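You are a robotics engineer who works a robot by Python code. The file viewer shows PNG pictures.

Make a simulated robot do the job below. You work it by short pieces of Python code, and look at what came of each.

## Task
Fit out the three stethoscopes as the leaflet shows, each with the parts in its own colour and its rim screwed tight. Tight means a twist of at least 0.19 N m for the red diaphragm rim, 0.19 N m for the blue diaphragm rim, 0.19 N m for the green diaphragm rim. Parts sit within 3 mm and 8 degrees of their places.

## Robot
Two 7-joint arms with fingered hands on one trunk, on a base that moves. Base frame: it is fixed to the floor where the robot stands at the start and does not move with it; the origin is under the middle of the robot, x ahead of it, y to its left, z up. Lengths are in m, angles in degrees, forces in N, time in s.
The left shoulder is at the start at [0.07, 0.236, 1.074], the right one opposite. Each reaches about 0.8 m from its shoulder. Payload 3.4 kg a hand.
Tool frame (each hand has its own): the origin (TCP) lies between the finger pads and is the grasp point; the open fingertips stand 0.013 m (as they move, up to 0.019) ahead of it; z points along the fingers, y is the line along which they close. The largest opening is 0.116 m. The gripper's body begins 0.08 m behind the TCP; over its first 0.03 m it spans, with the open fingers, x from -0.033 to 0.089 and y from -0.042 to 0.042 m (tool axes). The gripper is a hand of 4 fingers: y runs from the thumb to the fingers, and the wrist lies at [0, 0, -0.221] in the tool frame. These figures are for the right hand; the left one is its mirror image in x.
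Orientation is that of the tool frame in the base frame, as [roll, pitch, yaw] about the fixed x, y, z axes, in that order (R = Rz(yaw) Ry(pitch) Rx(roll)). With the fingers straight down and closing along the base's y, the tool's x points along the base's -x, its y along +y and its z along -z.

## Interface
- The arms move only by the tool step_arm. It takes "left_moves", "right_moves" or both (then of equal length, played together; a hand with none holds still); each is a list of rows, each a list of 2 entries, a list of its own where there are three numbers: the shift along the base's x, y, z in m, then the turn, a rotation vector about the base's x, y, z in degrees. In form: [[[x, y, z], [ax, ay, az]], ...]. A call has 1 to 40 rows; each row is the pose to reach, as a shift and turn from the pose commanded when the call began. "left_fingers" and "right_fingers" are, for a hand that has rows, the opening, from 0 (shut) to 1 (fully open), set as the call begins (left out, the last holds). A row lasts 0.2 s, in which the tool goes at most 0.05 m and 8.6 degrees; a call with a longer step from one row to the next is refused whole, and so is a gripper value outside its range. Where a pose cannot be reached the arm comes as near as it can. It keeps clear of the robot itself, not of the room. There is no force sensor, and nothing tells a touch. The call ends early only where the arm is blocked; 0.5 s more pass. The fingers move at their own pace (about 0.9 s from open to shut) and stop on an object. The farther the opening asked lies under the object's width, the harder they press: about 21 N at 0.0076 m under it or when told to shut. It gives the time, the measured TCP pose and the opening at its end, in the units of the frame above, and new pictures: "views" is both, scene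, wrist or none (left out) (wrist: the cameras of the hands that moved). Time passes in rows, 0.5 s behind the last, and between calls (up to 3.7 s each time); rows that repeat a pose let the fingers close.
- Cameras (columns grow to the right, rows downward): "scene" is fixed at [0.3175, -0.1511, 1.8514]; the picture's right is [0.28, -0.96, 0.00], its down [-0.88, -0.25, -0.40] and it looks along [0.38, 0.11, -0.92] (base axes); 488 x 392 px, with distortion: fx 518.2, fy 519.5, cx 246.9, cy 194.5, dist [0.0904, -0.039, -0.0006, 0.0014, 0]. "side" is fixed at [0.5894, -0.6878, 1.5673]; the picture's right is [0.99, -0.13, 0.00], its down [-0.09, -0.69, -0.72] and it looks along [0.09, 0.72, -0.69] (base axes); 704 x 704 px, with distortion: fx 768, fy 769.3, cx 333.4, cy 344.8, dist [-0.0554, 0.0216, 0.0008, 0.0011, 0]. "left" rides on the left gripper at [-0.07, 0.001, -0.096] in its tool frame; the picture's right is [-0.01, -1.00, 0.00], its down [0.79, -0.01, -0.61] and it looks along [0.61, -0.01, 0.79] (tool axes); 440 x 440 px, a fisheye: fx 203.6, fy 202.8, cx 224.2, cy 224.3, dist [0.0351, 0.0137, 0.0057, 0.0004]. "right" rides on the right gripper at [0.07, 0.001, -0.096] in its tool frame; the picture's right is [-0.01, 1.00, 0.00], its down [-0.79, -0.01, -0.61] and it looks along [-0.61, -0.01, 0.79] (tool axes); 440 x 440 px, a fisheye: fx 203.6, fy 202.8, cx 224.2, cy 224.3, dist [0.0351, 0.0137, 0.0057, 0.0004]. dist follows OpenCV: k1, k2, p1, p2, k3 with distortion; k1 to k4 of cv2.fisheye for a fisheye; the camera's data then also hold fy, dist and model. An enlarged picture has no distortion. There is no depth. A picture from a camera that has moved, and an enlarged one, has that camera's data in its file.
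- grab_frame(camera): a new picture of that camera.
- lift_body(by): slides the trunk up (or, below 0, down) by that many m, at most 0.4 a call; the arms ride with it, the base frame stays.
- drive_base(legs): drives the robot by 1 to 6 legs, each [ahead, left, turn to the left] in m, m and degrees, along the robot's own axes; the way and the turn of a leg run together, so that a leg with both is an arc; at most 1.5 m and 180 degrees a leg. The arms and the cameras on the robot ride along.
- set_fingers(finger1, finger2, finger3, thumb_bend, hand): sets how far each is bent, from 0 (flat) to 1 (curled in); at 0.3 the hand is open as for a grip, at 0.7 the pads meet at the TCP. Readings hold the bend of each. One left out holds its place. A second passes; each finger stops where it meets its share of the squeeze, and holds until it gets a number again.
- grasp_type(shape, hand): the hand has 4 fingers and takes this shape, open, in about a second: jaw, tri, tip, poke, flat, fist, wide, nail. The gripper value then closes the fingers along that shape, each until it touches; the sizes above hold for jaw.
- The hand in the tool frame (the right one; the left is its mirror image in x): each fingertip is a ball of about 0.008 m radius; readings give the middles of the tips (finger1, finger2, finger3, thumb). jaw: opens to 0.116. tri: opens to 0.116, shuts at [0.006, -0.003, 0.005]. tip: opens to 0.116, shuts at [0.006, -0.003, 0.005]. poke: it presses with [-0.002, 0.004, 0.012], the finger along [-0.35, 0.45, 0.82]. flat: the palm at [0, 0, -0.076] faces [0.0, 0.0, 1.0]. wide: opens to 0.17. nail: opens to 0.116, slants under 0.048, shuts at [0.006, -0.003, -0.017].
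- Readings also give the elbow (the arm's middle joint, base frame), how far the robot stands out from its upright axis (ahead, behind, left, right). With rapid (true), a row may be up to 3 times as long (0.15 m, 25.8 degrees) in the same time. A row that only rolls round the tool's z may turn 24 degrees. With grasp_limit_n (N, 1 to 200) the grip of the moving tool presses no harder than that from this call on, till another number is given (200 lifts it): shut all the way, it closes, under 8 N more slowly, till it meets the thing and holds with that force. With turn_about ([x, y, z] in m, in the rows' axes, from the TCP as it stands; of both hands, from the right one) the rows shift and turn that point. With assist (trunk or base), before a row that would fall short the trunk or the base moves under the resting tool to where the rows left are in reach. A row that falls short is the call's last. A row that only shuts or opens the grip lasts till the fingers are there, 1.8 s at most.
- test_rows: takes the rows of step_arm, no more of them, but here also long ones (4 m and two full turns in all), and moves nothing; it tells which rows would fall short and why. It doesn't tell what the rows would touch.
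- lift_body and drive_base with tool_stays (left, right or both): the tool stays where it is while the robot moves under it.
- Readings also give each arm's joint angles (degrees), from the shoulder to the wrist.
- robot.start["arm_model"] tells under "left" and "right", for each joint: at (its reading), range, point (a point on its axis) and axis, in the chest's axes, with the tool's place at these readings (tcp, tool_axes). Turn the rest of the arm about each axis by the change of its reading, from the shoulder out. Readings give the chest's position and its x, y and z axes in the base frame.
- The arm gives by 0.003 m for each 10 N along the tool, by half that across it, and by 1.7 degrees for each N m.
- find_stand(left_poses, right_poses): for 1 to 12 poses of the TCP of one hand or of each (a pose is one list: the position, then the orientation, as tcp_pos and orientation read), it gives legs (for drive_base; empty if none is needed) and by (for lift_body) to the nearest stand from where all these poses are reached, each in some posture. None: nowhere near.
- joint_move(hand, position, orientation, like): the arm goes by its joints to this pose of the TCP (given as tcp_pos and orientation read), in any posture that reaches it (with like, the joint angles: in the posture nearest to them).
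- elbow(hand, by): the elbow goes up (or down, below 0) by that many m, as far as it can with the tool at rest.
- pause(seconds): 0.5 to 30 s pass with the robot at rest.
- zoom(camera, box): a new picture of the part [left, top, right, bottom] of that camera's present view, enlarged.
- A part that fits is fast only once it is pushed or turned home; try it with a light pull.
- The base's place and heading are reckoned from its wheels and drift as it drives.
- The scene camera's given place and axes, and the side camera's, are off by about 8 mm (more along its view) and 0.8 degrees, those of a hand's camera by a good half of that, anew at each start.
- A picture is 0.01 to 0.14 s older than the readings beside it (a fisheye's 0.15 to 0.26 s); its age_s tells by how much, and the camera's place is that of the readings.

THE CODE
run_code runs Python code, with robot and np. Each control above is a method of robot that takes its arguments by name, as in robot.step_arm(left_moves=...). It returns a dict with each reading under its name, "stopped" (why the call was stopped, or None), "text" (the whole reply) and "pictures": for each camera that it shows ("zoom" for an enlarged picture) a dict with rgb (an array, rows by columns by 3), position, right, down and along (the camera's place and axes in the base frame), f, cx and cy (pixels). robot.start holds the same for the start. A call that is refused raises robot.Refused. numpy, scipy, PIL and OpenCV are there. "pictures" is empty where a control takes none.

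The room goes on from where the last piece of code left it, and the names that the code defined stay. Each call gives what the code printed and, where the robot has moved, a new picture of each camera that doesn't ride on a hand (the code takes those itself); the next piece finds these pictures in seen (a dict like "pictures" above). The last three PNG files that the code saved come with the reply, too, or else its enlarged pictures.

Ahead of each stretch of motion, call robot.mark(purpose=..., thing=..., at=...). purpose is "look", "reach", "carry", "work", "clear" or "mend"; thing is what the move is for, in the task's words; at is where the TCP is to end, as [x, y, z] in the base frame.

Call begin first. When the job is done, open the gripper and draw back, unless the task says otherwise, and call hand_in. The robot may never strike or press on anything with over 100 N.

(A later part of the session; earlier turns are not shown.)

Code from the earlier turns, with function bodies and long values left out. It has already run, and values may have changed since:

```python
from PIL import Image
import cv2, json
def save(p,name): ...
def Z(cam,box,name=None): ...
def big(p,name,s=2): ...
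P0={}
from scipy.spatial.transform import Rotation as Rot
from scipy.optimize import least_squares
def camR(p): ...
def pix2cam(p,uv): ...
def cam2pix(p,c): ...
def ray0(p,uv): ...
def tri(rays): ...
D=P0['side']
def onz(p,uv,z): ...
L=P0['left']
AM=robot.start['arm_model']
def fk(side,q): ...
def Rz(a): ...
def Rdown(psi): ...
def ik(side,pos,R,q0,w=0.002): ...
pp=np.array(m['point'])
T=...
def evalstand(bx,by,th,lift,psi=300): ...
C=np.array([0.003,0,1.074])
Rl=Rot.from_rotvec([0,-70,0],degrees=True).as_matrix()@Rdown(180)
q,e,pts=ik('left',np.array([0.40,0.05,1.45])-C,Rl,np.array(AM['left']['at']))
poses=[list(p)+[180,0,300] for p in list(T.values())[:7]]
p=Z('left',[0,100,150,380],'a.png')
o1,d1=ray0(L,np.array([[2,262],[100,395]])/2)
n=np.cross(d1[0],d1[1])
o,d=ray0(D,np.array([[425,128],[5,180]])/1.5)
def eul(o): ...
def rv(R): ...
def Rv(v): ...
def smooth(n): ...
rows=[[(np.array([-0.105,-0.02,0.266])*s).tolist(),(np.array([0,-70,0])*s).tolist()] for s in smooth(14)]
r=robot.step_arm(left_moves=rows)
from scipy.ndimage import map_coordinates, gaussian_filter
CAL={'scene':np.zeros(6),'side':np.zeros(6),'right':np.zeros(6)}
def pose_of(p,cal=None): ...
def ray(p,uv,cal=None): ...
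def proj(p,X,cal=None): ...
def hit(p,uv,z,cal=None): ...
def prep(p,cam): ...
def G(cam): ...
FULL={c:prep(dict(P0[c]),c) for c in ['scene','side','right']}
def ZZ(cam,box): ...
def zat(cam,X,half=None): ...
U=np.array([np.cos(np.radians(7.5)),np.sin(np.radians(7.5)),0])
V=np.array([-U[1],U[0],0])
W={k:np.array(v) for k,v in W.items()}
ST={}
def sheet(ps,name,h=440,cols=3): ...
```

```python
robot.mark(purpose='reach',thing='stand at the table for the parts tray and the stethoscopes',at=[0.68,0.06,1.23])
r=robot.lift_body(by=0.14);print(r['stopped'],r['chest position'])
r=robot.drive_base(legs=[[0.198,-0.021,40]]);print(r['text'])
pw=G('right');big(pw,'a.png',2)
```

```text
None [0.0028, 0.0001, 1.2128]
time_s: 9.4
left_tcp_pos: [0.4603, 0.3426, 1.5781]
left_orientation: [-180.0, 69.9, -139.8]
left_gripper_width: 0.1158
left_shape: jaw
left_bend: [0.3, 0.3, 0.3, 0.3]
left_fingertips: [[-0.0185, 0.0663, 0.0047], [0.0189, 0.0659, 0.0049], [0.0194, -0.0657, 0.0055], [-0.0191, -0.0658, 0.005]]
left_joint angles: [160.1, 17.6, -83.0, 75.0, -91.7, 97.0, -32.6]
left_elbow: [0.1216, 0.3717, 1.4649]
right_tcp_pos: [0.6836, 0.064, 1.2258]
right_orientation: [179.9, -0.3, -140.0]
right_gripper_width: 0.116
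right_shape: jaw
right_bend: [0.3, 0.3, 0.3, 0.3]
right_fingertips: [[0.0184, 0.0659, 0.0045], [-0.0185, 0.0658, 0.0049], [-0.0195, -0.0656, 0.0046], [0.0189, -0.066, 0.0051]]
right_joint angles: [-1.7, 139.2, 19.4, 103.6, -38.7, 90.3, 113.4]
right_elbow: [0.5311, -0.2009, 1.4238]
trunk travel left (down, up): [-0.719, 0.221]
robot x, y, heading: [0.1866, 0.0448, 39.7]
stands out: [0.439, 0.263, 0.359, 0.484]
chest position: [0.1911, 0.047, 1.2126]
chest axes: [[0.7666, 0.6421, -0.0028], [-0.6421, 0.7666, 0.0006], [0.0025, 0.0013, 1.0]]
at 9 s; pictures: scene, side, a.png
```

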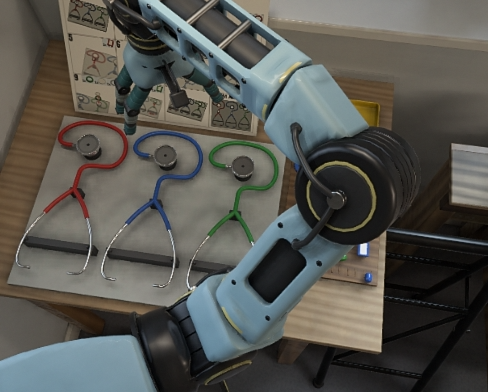

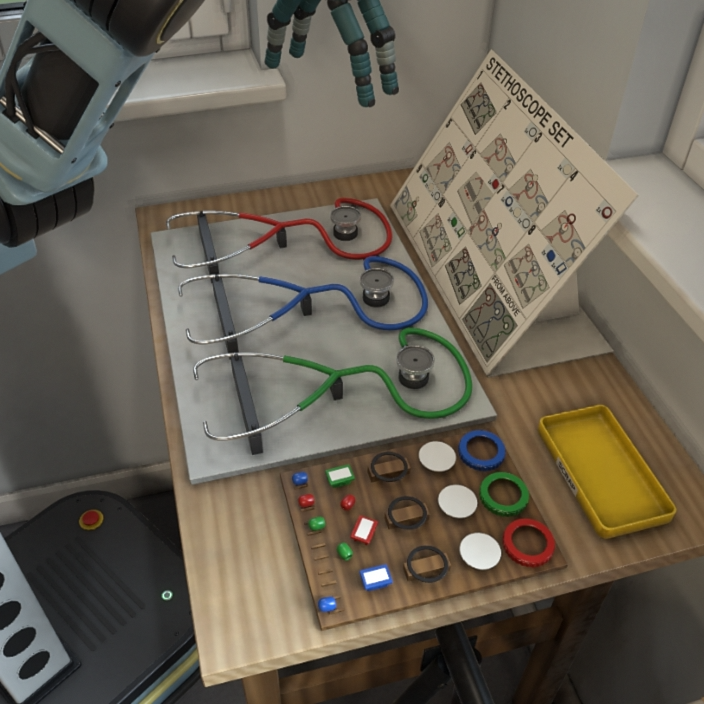

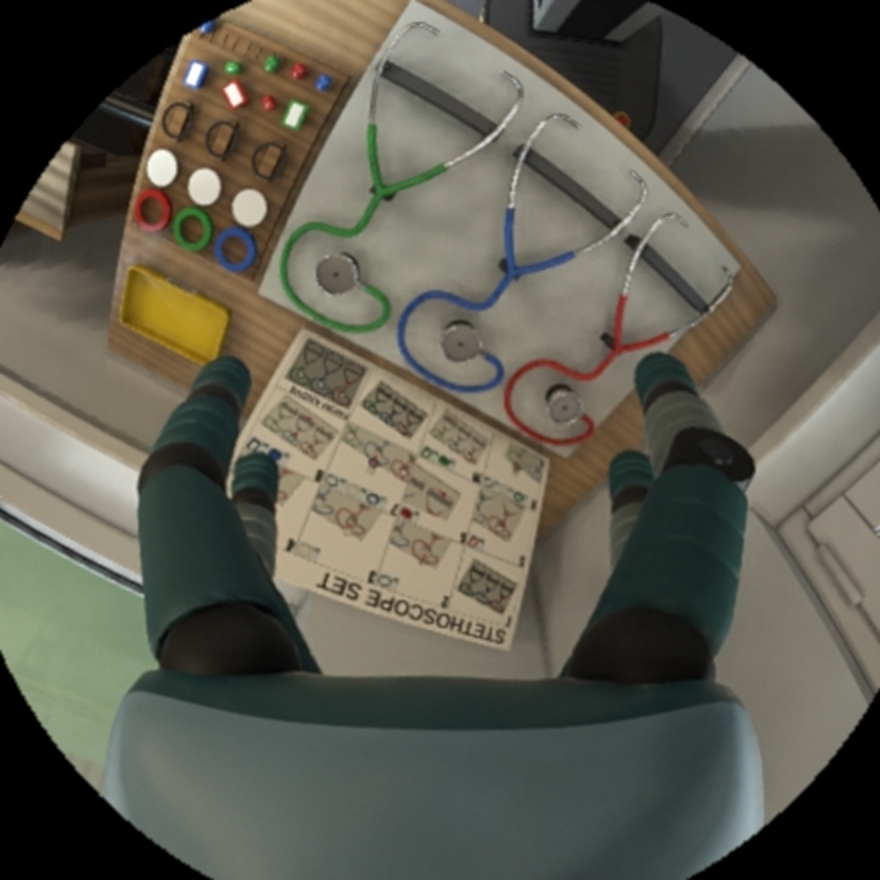

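```python
def ortho(p,X,half=0.04,res=0.0001,ex=None,ey=None):
    ex=-V if ex is None else ex; ey=-U if ey is None else ey   # picture right, picture down
    n=int(round(2*half/res)); s=(np.arange(n)-(n-1)/2)*res
    A,B=np.meshgrid(s,s); Pts=np.array(X)+A[...,None]*ex+B[...,None]*ey
    uv=proj(p,Pts.reshape(-1,3)).reshape(n,n,2).astype(np.float32)
    return cv2.remap(p['rgb'],uv[...,0],uv[...,1],cv2.INTER_CUBIC),Pts
from scipy import ndimage as ndi
def blob(p,X,kind):
    half={'dot':0.013,'disc':0.036,'tag':0.026}[kind]; res=half/200
    im,Pts=ortho(p,X,half,res); g=ndi.gaussian_filter(im.astype(float).min(2) if kind!='dot' else im.astype(float).mean(2),1.0)
    n=len(g); yy,xx=np.mgrid[:n,:n]; rr=np.hypot(yy-n/2,xx-n/2)*res
    if kind=='dot':
        gs=ndi.gaussian_filter(g,0.0015/res)-ndi.gaussian_filter(g,0.004/res); gs[rr>0.009]=1e9; c=np.unravel_index(gs.argmin(),g.shape)
        r2=np.hypot(yy-c[0],xx-c[1])*res; th=(np.median(g[r2<0.0015])+np.median(g[(r2>0.004)&(r2<0.006)]))/2; m=g<th
    else:
        gs=ndi.gaussian_filter(g,0.004/res); gs[rr>0.011]=0; c=np.unravel_index(gs.argmax(),g.shape)
        th=(g[c]+np.percentile(g,25))/2; m=g>th
    lab,_=ndi.label(m); m=ndi.binary_fill_holes(lab==lab[c])
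    C=Pts[m].mean(0); area=m.sum()*res**2
    Q=(Pts[m]-C)[:,:2]; w,vv=np.linalg.eigh(Q.T@Q/len(Q))
    return C,area,w,np.degrees(np.arctan2(vv[1,1],vv[0,1]))%180
OBS=[]   # (picture, feature, uv, view id)
KIND={'gch':'dot','bch':'dot','rch':'dot','disc1':'disc','disc2':'disc','disc3':'disc','btag':'tag','rtag':'tag','gtag':'tag'}
def addobs(p,k,vid,show=True):
    C,a,w,ang=blob(p,W[k],KIND[k]); uv=proj(p,C)[0]
    dims=4*np.sqrt(w) if KIND[k]!='tag' else np.sqrt(12*w)
    if show: print(vid,k,C,'size mm',(dims*1000).round(2),'ang %.1f'%ang)
    OBS.append((p,k,uv,vid)); return C
for k in KIND:
    for c in ['scene','side']: addobs(ST[k,c],k,c)
for k in ['rT','bT']: ST[k,'scene']=zat('scene',W[k])
H1={k:zat('right',W[k],37) for k in list(KIND)+['gT','bT','rT','gY','bY','rY']}
sheet([H1[k] for k in H1],'a.png',300,5)
FT1=zat('side',np.array(r['right_tcp_pos']),75);save(FT1,'b.png')
```

```text
scene gch [ 0.7872 -0.0076  0.873 ] size mm [5.89 6.02] ang 29.3
side gch [ 0.784  -0.0092  0.873 ] size mm [5.88 5.91] ang 66.0
scene bch [0.7661 0.1579 0.873 ] size mm [5.9  5.95] ang 26.4
side bch [0.7625 0.1563 0.873 ] size mm [5.87 5.87] ang 104.7
scene rch [0.7451 0.3235 0.873 ] size mm [5.85 5.95] ang 28.3
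side rch [0.7409 0.3222 0.873 ] size mm [5.83 5.87] ang 176.0
scene disc1 [ 0.7882 -0.1436  0.845 ] size mm [43.35 43.62] ang 12.8
side disc1 [ 0.7846 -0.1431  0.845 ] size mm [43.44 43.74] ang 77.7
scene disc2 [ 0.7965 -0.2087  0.845 ] size mm [43.35 43.56] ang 7.3
side disc2 [ 0.7931 -0.2084  0.845 ] size mm [43.35 43.76] ang 82.8
scene disc3 [ 0.8048 -0.2739  0.845 ] size mm [43.36 43.53] ang 179.1
side disc3 [ 0.8016 -0.2738  0.845 ] size mm [43.36 43.81] ang 82.9
scene btag [ 0.689  -0.2886  0.846 ] size mm [12.94 23.93] ang 7.4
side btag [ 0.6859 -0.289   0.846 ] size mm [13.06 23.93] ang 7.7
scene rtag [ 0.6861 -0.2308  0.846 ] size mm [12.97 23.9 ] ang 60.1
side rtag [ 0.6829 -0.231   0.846 ] size mm [13.   24.01] ang 60.5
scene gtag [ 0.67   -0.1549  0.846 ] size mm [12.96 23.97] ang 9.8
side gtag [ 0.6666 -0.1549  0.846 ] size mm [13.08 23.97] ang 10.1
at 9 s; pictures: a.png, b.png
```

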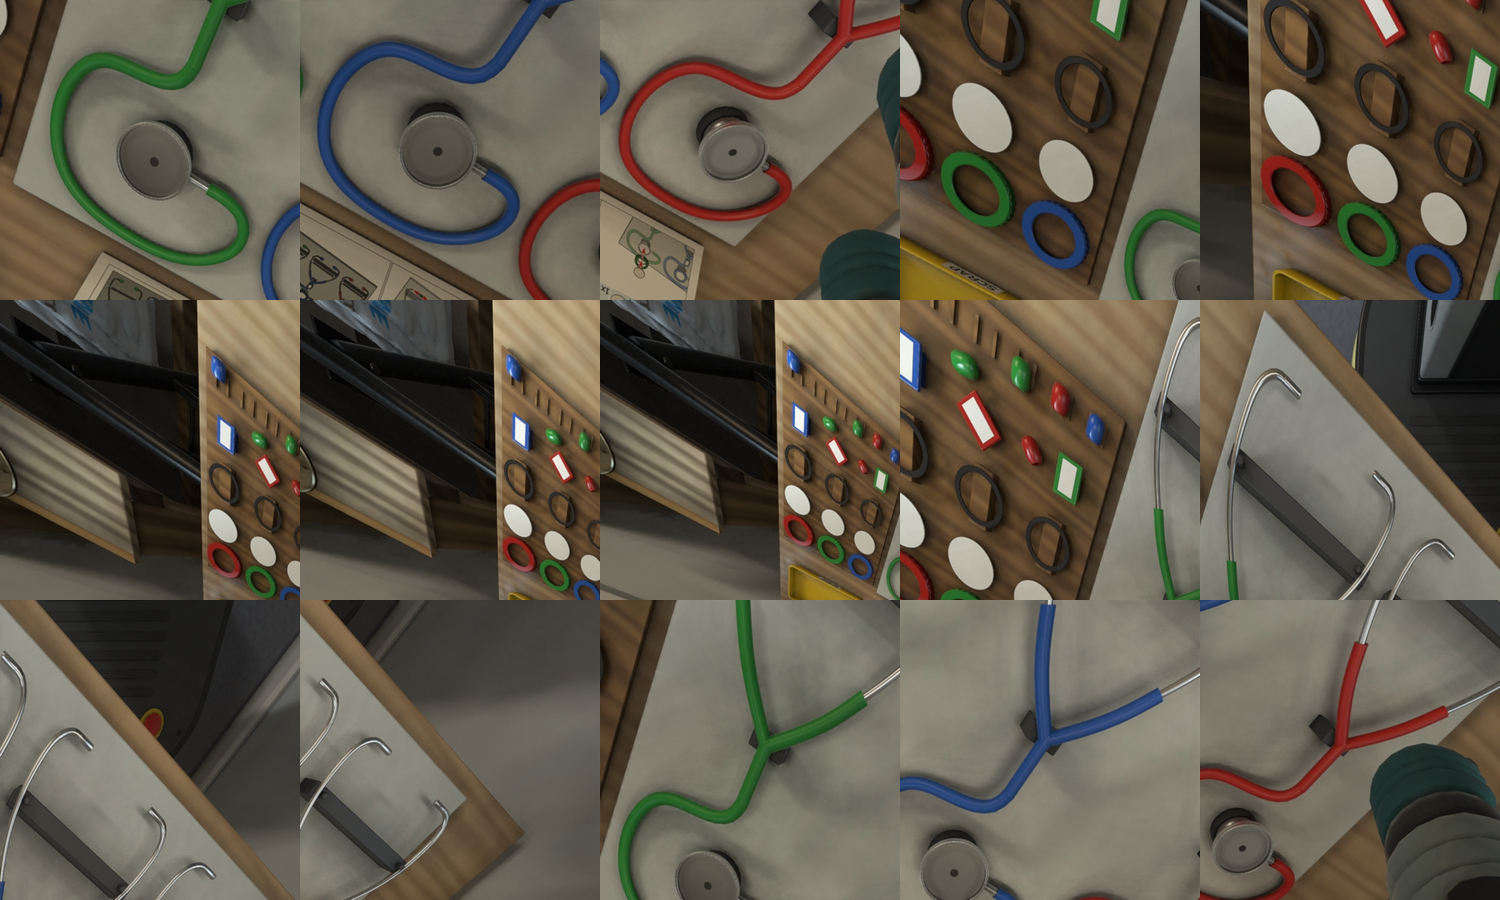

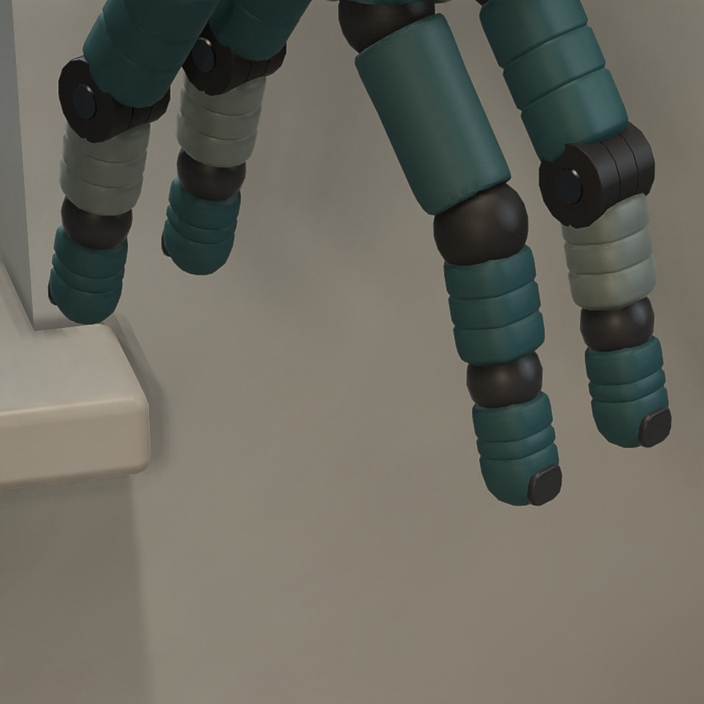

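```python
for k in ['btag','rtag','gtag','disc1','disc2','disc3','gch','bch','rch']:
    W[k]=np.mean([hit(p,uv,W[k][2])[0] for p,kk,uv,vid in OBS if kk==k],0)
for k in KIND:
    addobs(H1[k],k,'h1')
STATE={'r':r}
def meas(r=None):
    r=r or STATE['r']; return np.array(r['right_tcp_pos']),eul(r['right_orientation'])
CMD=list(meas())
def psi_of(R): return np.degrees(np.arctan2(R[1,0],R[0,0]))
PSI=[220.0]
def plan(wps,p0,psi0,blend=0.03,vmax=0.045,wmax=8.0,acc=0.016,minrows=1,vend=None):
    # wps: list of (pos,psi); returns list of (pos,psi) rows on a corner-rounded path
    P=[np.r_[p0,psi0]]+[np.r_[w[0],w[1]] for w in wps]
    sc=np.array([1,1,1,vmax/wmax]); Q=[p*sc for p in P]; pts=[Q[0]]
    for i in range(1,len(Q)-1):
        a,b,c=Q[i-1],Q[i],Q[i+1]; la,lc=np.linalg.norm(b-a),np.linalg.norm(c-b)
        if la<1e-6 or lc<1e-6: pts.append(b);continue
        s=b+(a-b)*min(blend,la*0.5)/la; e=b+(c-b)*min(blend,lc*0.5)/lc
        pts+= [(1-t)**2*s+2*t*(1-t)*b+t*t*e for t in np.linspace(0,1,12)]
    pts.append(Q[-1]); pts=np.array(pts)
    dl=np.maximum(np.linalg.norm(np.diff(pts[:,:3],axis=0),axis=1),np.abs(np.diff(pts[:,3]))); s=np.r_[0,np.cumsum(dl)]; Lt=s[-1]
    ae=acc if vend is None else vend
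    n=max(1,minrows)
    while True:
        v=np.minimum(vmax,np.minimum(acc*np.arange(1,n+1),ae*np.arange(n,0,-1)))
        if v.sum()>=Lt: break
        n+=1
    ss=np.cumsum(v)*Lt/v.sum()
    out=np.array([np.interp(ss,s,pts[:,j]) for j in range(4)]).T/sc
    return [(o[:3],o[3]) for o in out]
def send(path,fingers=None,limit=None,sync=True,hold=0,level=True):
    # path rows: absolute (pos,psi); sync: take the measured pose as the start (free air)
    p0,R0=meas() if sync else CMD
    path=list(path)+[path[-1]]*hold
    res=None
    while path:
        chunk,path=path[:40],path[40:]
        rows=[[(np.array(p)-p0).tolist(),rv(Rdown(ps)@R0.T).tolist()] for p,ps in chunk]
        kw={}
        if fingers is not None: kw['right_fingers']=float(fingers)
        if limit is not None: kw['grasp_limit_n']=limit
        res=robot.step_arm(right_moves=rows,**kw); STATE['r']=res
        p0,R0=np.array(chunk[-1][0]),Rdown(chunk[-1][1]); CMD[0],CMD[1]=p0,R0; PSI[0]=chunk[-1][1]
        if res['stopped']: print('STOPPED',res['stopped']);break
    rep(); return res
def rep():
    r=STATE['r'];p,R=meas()
    print('t %.1f tcp'%r['time_s'],p,'err mm',((p-CMD[0])*1000).round(1),'rot',rv(R@CMD[1].T).round(2),'w',r['right_gripper_width'],'q',np.round(r['right_joint angles']),'elb',np.round(r['right_elbow'],2))
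def go(wps,fingers=None,limit=None,sync=True,hold=0,**kw):
    p0=meas()[0] if sync else CMD[0]
    return send(plan(wps,p0,PSI[0],**kw),fingers,limit,sync,hold)
def opening(w): return float(np.clip(w/0.116,0,1))
tgt=W['ring3']+[0,0,0.075]
pth=plan([(tgt+[-0.01,0.05,0.06],190),(tgt,187.5)],meas()[0],PSI[0],blend=0.06)
p0,R0=meas()
print(len(pth),robot.test_rows(right_moves=[[(p-p0).tolist(),rv(Rdown(ps)@R0.T).tolist()] for p,ps in pth])['text'])
```

```text
h1 gch [ 0.7852 -0.0149  0.873 ] size mm [5.82 5.89] ang 11.8
h1 bch [0.7647 0.1488 0.873 ] size mm [5.79 5.83] ang 7.0
h1 rch [0.7441 0.3125 0.873 ] size mm [5.43 5.75] ang 2.7
h1 disc1 [ 0.7854 -0.1512  0.845 ] size mm [43.25 43.49] ang 143.3
h1 disc2 [ 0.7936 -0.2161  0.845 ] size mm [43.31 43.64] ang 137.5
h1 disc3 [ 0.8017 -0.2811  0.845 ] size mm [43.56 44.12] ang 140.0
h1 btag [ 0.6867 -0.2953  0.846 ] size mm [13.27 24.13] ang 6.7
h1 rtag [ 0.684  -0.2376  0.846 ] size mm [13.54 24.01] ang 60.2
h1 gtag [ 0.6681 -0.1618  0.846 ] size mm [13.13 23.98] ang 9.6
13 every row is in reach
right fingertips at the last pose, as now bent (base frame): [[0.712, -0.221, 0.917], [0.75, -0.216, 0.918], [0.767, -0.347, 0.918], [0.73, -0.352, 0.917]]
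at 9 s; pictures: scene, side
```

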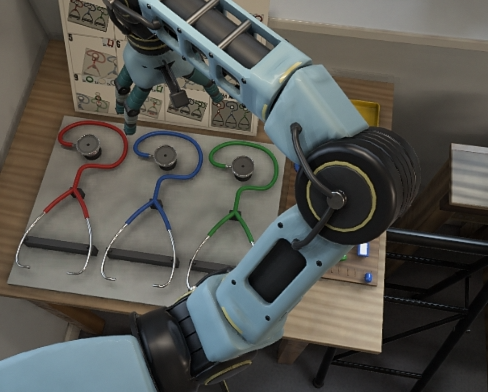

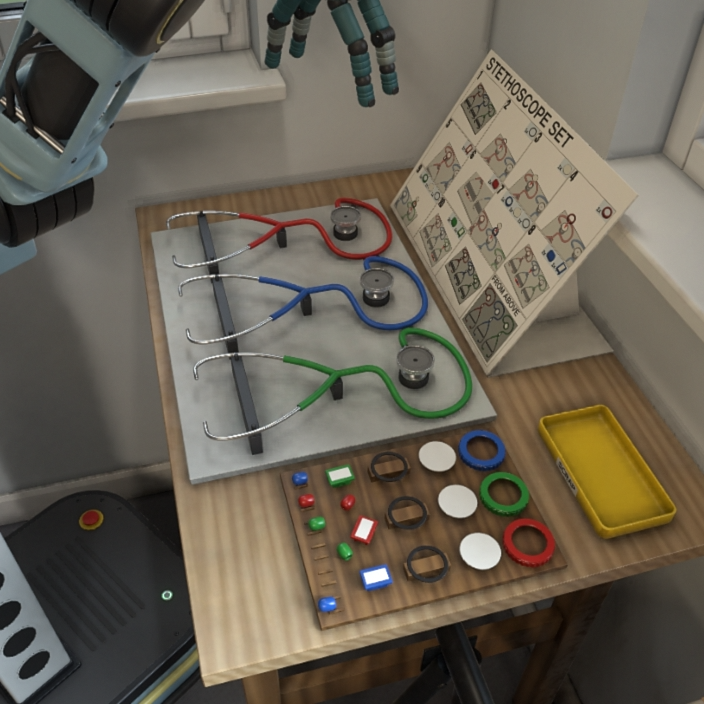

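```python
def tool2w(x,r=None):
    p,R=meas(r); return p+np.atleast_2d(x)@R.T
TIPV=[]  # pictures of the fingertips with the readings
def tipshots(cams=('right','side')):
    r=STATE['r']; out=[]
    tp=tool2w(np.array(r['right_fingertips']))
    for c in cams:
        if c=='right':
            for grp in ([0,1],[2,3]):
                p=zat('right',tp[grp].mean(0),50); out.append(p); TIPV.append((p,r))
        else:
            p=zat(c,tp.mean(0)); out.append(p); TIPV.append((p,r))
    return out
ts=tipshots(('right',)); TIPV.append((FT1,STATE['r']))
tgt=W['ring3']+[0,-0.004,0.06]
robot.mark(purpose='reach',thing='seal ring for the red stethoscope',at=(W['ring3']+[0,-0.004,0.003]).tolist())
go([(tgt+[-0.008,0.04,0.07],190),(tgt,187.5)],fingers=opening(0.043),blend=0.06)
print(STATE['r']['right_fingertips'])
H2={k:zat('right',W[k],55) for k in ['btag','rtag','gtag','disc1','disc2','disc3','ring3','ring2','rrim']}
ts+=tipshots(('right','side','scene'))
big(G('right'),'a.png',2);sheet(list(H2.values()),'b.png',400,3);sheet(ts,'c.png',480,3)
```

```text
t 13.3 tcp [ 0.7414 -0.2876  0.9065] err mm [-1.2 -1.1  0.5] rot [-0.27 -0.24  0.2 ] w 0.0423 q [ 38. 122. -80. 103. -69.  51.  98.] elb [ 0.5  -0.33  1.31]
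[[0.0196, 0.0292, 0.0045], [-0.0186, 0.029, 0.0049], [-0.019, -0.0291, 0.0048], [0.0196, -0.0297, 0.0049]]
at 13 s; pictures: scene, side, a.png, b.png, c.png
```

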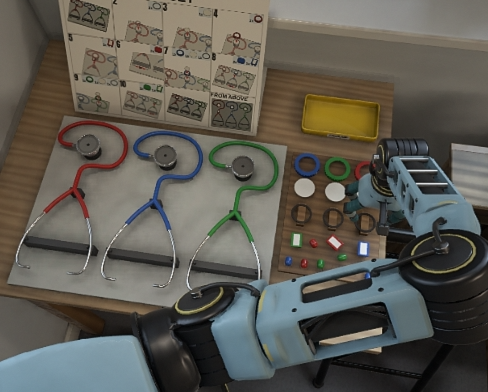

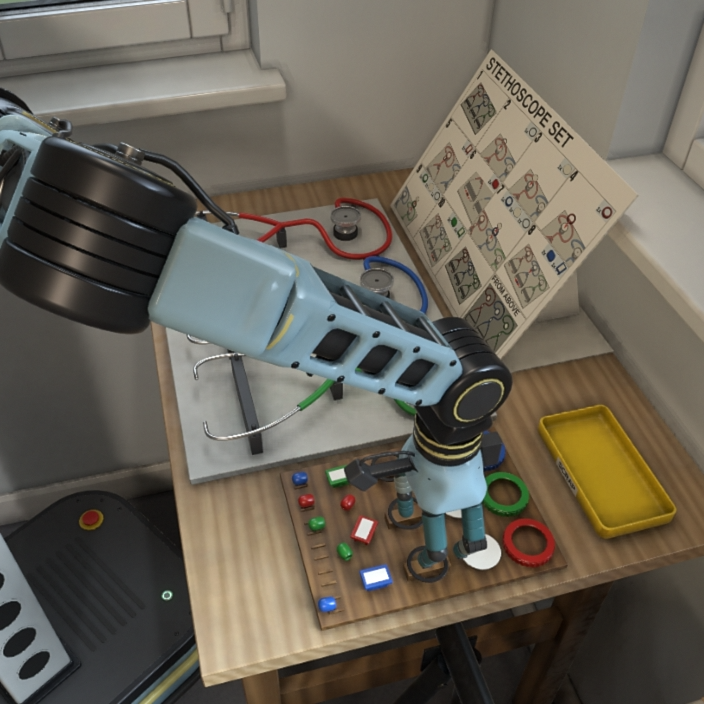

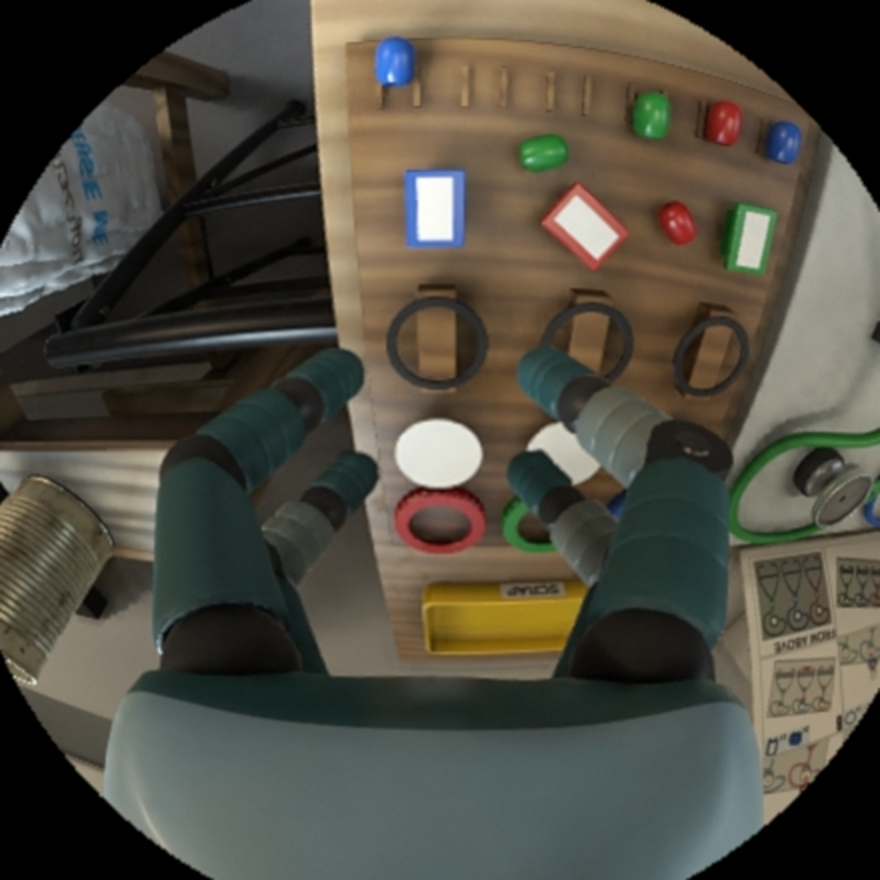

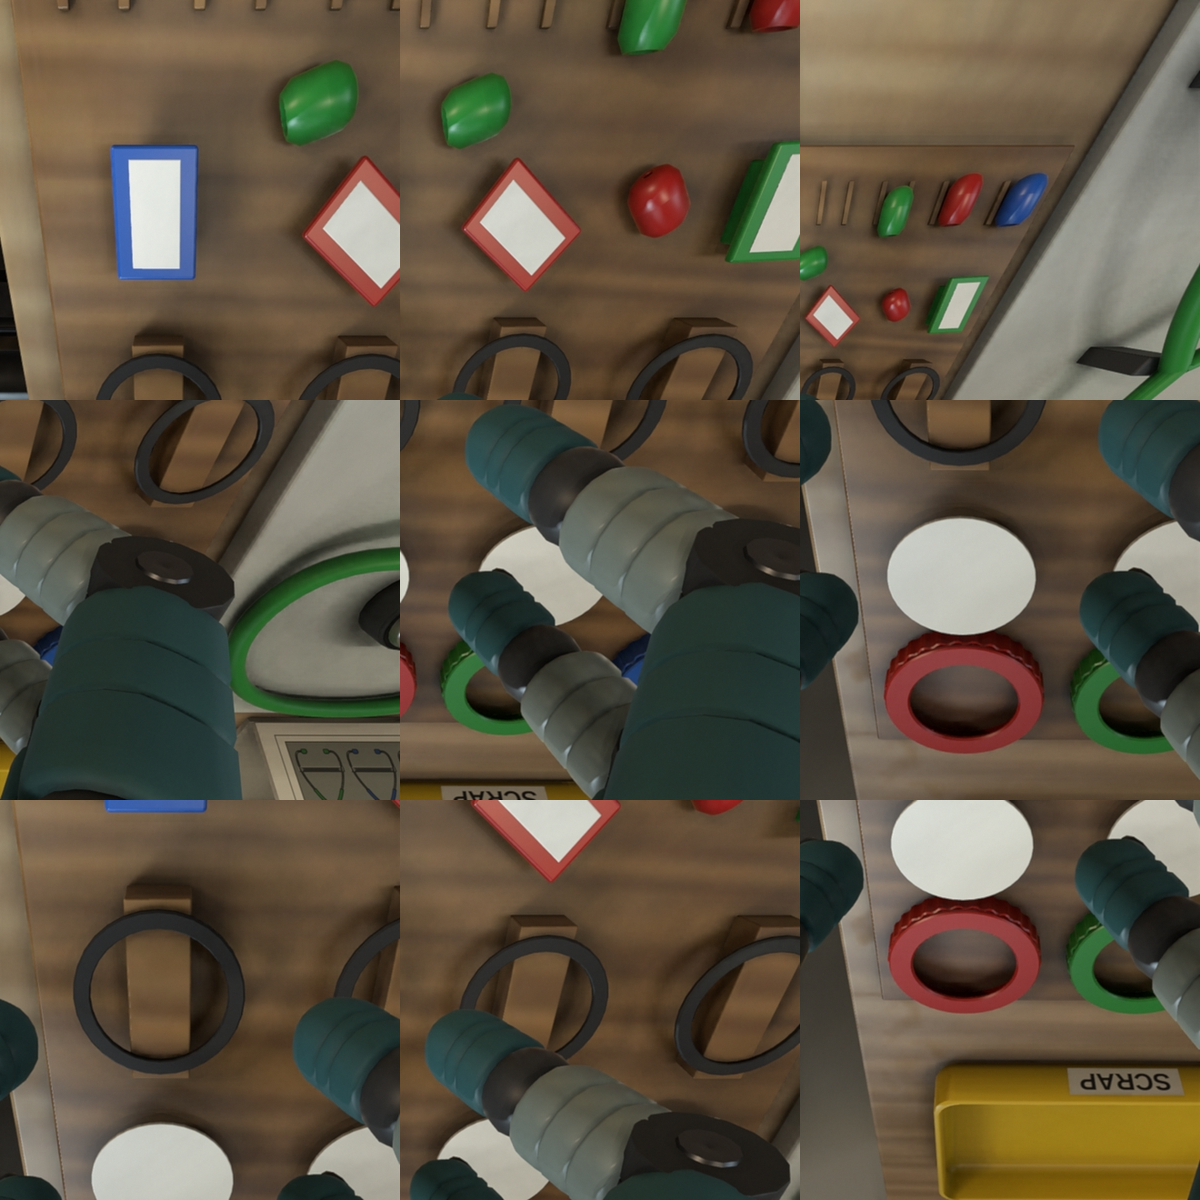

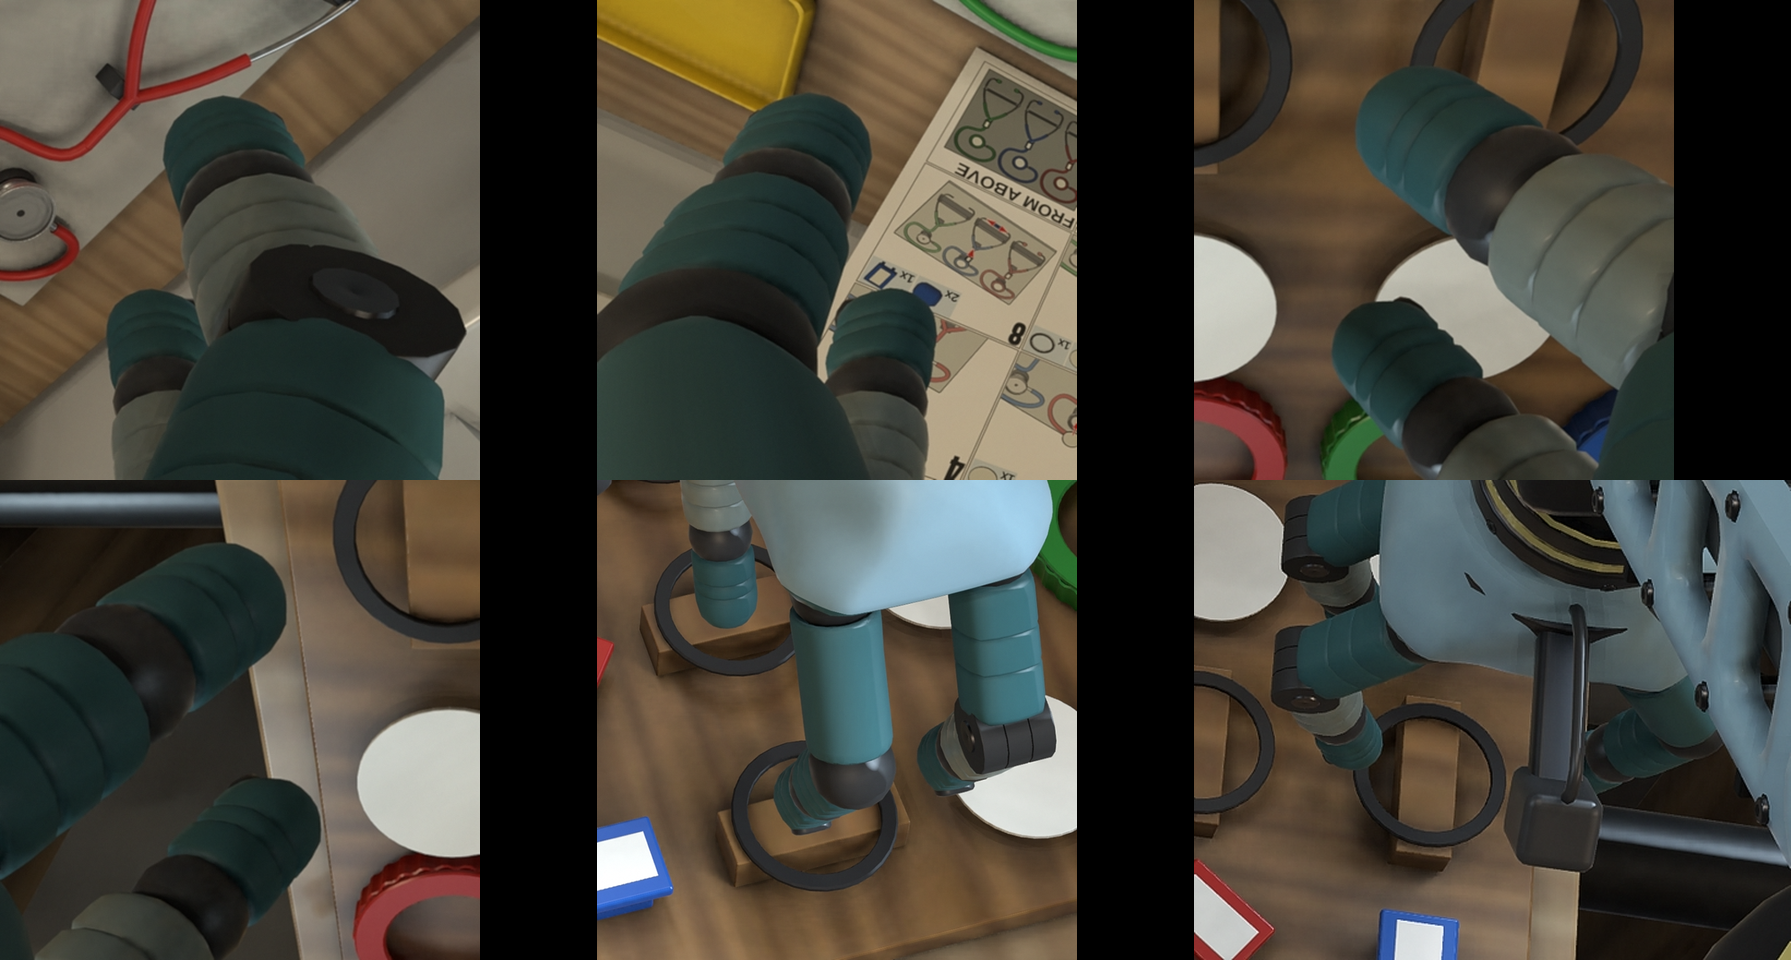

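```python
for k in ['btag','rtag','gtag','disc3']: addobs(H2[k],k,'h2')
GRP={'dot':0,'disc':1,'tag':2}
EXTRA=[]  # extra residual functions f(cal)
def bundle(verbose=True):
    keys=list(KIND); vids=sorted({v for p,k,uv,v in OBS if p['cam']=='right'})
    dirs=[pix2cam(p,uv)[0] for p,k,uv,v in OBS]
    def unpack(x):
        cal={'scene':x[0:6],'side':x[6:12],'right':x[12:18]}; zs=x[18:21]
        pts={k:np.r_[x[21+2*i:23+2*i],zs[GRP[KIND[k]]]] for i,k in enumerate(keys)}
        o=21+2*len(keys); dv={v:x[o+6*i:o+6*i+6] for i,v in enumerate(vids)}
        return cal,pts,dv
    def f(x,rep=False):
        cal,pts,dv=unpack(x); res=[]
        for (p,k,uv,v),dc in zip(OBS,dirs):
            o,R=pose_of(p,cal); X=pts[k]
            if v in dv:
                pv=p['o0']+p['R0']@np.array([0,-0.003,0.119])
                X=pv+Rot.from_rotvec(dv[v][3:]).apply(X-pv)+dv[v][:3]
            c=(X-o)@R; e=np.cross(c,dc)
            sig=0.00010+0.0002*np.linalg.norm(c) if v in dv else 0.00015
            res.append(e/sig)
            if rep and np.linalg.norm(e)>0.0003: print('  res',v,k,round(np.linalg.norm(e)*1000,2))
        for c,(a,b) in {'scene':(0.012,1.0),'side':(0.012,1.0),'right':(0.004,0.45)}.items():
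            res+= [cal[c][:3]/a,cal[c][3:]/np.radians(b)]
        for v in dv: res+=[dv[v][:3]/0.0003,dv[v][3:]/np.radians(0.1)]
        for g in EXTRA: res.append(g(cal))
        return np.concatenate(res)
    x0=np.r_[CAL['scene'],CAL['side'],CAL['right'],W['gch'][2],W['disc1'][2],W['btag'][2],np.concatenate([W[k][:2] for k in keys]),np.zeros(6*len(vids))]
    s=least_squares(f,x0,x_scale=0.001,loss='soft_l1',f_scale=2.0)
    cal,pts,dv=unpack(s.x); f(s.x,verbose)
    for c in cal: CAL[c]=cal[c].copy()
    W.update(pts)
    sd=np.sqrt(np.diag(np.linalg.inv(s.jac.T@s.jac)))
    if verbose:
        print('cost',s.cost,len(s.fun))
        for i,c in enumerate(cal): print(c,(cal[c][:3]*1000).round(2),np.degrees(cal[c][3:]).round(2),'sd',(sd[6*i:6*i+3]*1000).round(2))
        for v in dv: print(v,(dv[v][:3]*1000).round(2),np.degrees(dv[v][3:]).round(2))
        print({k:pts[k] for k in pts},'sd z',sd[18:21]*1000)
bundle()
def ballcircle(p,C,rad,n=48):
    o,R=pose_of(p); d=C-o; Ld=np.linalg.norm(d); d/=Ld; a=np.cross(d,[0.3,0.2,1]);a/=np.linalg.norm(a);b=np.cross(d,a)
    t=np.linspace(0,2*np.pi,n,endpoint=False); N=np.cos(t)[:,None]*a+np.sin(t)[:,None]*b
    return C+N*rad/np.sqrt(1-(rad/Ld)**2),N
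def draw(p,curves,col=(255,255,0),s=2,dots=True):
    im=cv2.resize(p['rgb'],None,fx=s,fy=s,interpolation=cv2.INTER_CUBIC)
    for Xs in curves:
        for u,v in proj(p,Xs):
            if np.isfinite(u) and abs(u)<1e4 and abs(v)<1e4: cv2.circle(im,(int(round((u+0.5)*s-0.5)),int(round((v+0.5)*s-0.5))),1,col,-1)
    return im
sheet([draw(p,[ballcircle(p,C,0.008)[0] for C in tool2w(np.array(r_['right_fingertips']),r_)]) for p,r_ in TIPV[:6]],'a.png',600,3)
```

```text
h2 btag [ 0.6843 -0.2995  0.846 ] size mm [12.79 23.54] ang 7.1
h2 rtag [ 0.6817 -0.2427  0.846 ] size mm [12.83 23.63] ang 60.0
h2 gtag [ 0.6661 -0.1682  0.846 ] size mm [13.03 23.63] ang 10.0
h2 disc3 [ 0.7983 -0.2856  0.845 ] size mm [42.91 42.99] ang 126.8
cost 2.2563553357652344 123
scene [ 0.07 -1.68 -1.73] [-0.61  0.29  0.16] sd [4.19 5.88 3.55]
side [-2.85  4.26 -3.71] [-0.24  0.05  0.42] sd [5.41 3.83 3.81]
right [ 2.68 -2.26 -1.43] [0.22 0.13 0.1 ] sd [3.18 2.92 3.41]
h1 [ 0.01  0.04 -0.03] [0.01 0.02 0.02]
h2 [-0.01 -0.04  0.03] [-0.02 -0.02 -0.01]
{'gch': array([ 0.7814, -0.0153,  0.8662]), 'bch': array([0.7607, 0.1506, 0.8662]), 'rch': array([0.7399, 0.3165, 0.8662]), 'disc1': array([ 0.7803, -0.152 ,  0.8416]), 'disc2': array([ 0.7884, -0.2173,  0.8416]), 'disc3': array([ 0.7966, -0.2826,  0.8416]), 'btag': array([ 0.6809, -0.2969,  0.8428]), 'rtag': array([ 0.6782, -0.2389,  0.8428]), 'gtag': array([ 0.6623, -0.1628,  0.8428])} sd z [3.9659 3.9244 3.8857]
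at 13 s; pictures: a.png
```

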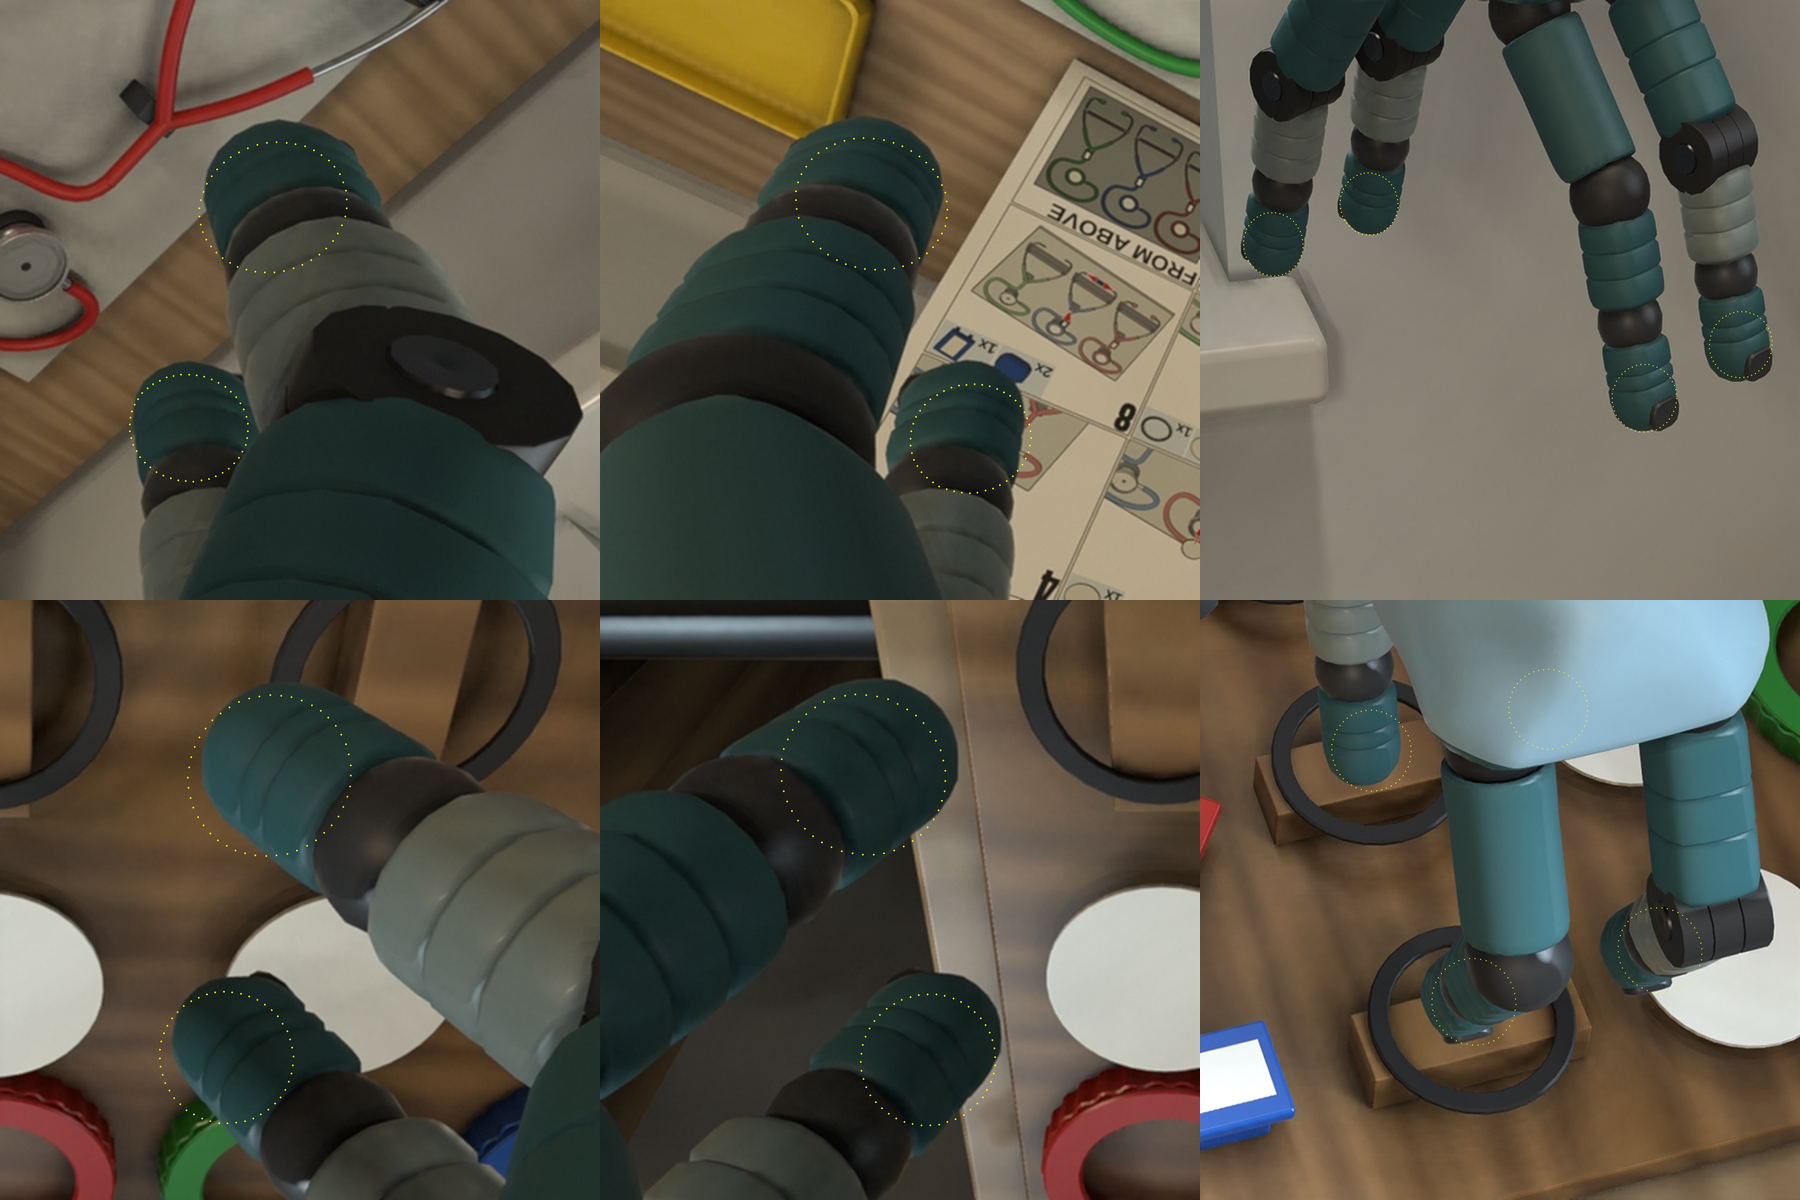

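```python
def sample(img,uv):
    return map_coordinates(img,[uv[...,1],uv[...,0]],order=1,mode='nearest')
def teal(p):
    a=ndi.gaussian_filter(p['rgb'].astype(float),(0.7,0.7,0)); return np.minimum(a[...,1],a[...,2])-a[...,0]
TIPE=[]
def tipedges(p,r_,which,slant):
    w=r_['right_gripper_width']/2+0.008; pt,Rt=meas(r_); tl=teal(p); out=[]
    for i in which:
        sx,sy=[(1,1),(-1,1),(-1,-1),(1,-1)][i]
        C=pt+Rt@np.array([0.019*sx,w*sy,0.005]); dist=Rt@np.array([0,-sy*np.sin(slant),np.cos(slant)]); dors=Rt@np.array([0,sy*np.cos(slant),np.sin(slant)])
        X,N=ballcircle(p,C,0.008,60); ok=(N@dist>0.15)&(N@dors<0.3)
        for n in N[ok]:
            ts=np.linspace(0.004,0.0115,76); uv=proj(p,C+ts[:,None]*n); g=sample(tl,uv)
            a,b=np.median(g[:8]),np.median(g[-6:])
            if a<6 or b>a*0.1: continue
            j=np.where(g>(a+b)/2)[0].max()
            if j<len(ts)-2: out.append((C,uv[j]*0.5+uv[j+1]*0.5))
    TIPE.append((p,np.array([c for c,u in out]),pix2cam(p,[u for c,u in out]),np.array([u for c,u in out])))
    return len(out)
for n,which,sl in [(0,[0,1],0.15),(1,[2,3],0.15),(2,[0,1,2,3],0.15),(3,[0,1],0.6),(4,[2,3],0.6),(5,[0],0.6)]:
    print(tipedges(*TIPV[n],which,sl))
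def tipres(cal,raw=False):
    rs=[]
    for p,C,dc,uv in TIPE:
        o,R=pose_of(p,cal); rs.append(np.linalg.norm(np.cross((C-o)@R,dc),axis=1))
    if raw: return rs
    return (np.concatenate(rs)-0.008)/0.001
EXTRA[:]=[tipres]
bundle()
for x in tipres(CAL,True): print((x.mean()*1000).round(2),(x.std()*1000).round(2))
sheet([draw(p,[ballcircle(p,C,0.008)[0] for C in np.unique(Cs,axis=0)]) for p,Cs,dc,uv in TIPE],'a.png',500,3)
```

```text
46
41
70
45
46
27
cost 35.54424888075613 398
scene [ 1.22 -3.06 -4.03] [-0.62  0.26 -0.03] sd [2.72 4.82 0.85]
side [-0.9   5.78 -5.85] [-0.19  0.01  0.17] sd [2.58 1.03 0.5 ]
right [ 1.59 -0.06 -0.49] [ 0.3   0.3  -0.07] sd [0.38 0.35 0.28]
h1 [ 0.15  0.18 -0.13] [ 0.06 -0.03  0.06]
h2 [-0.24  0.33  0.72] [ 0.08  0.02 -0.  ]
{'gch': array([ 0.7833, -0.0149,  0.8652]), 'bch': array([0.7619, 0.1514, 0.8652]), 'rch': array([0.7405, 0.3177, 0.8652]), 'disc1': array([ 0.7827, -0.1523,  0.8407]), 'disc2': array([ 0.7911, -0.2177,  0.8407]), 'disc3': array([ 0.7996, -0.2832,  0.8407]), 'btag': array([ 0.6835, -0.2981,  0.8418]), 'rtag': array([ 0.6806, -0.2399,  0.8418]), 'gtag': array([ 0.6643, -0.1635,  0.8418])} sd z [0.5862 0.5675 0.577 ]
8.53 0.37
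7.72 0.37
8.02 0.27
7.46 0.23
8.12 0.29
7.75 0.07
at 13 s; pictures: a.png
```

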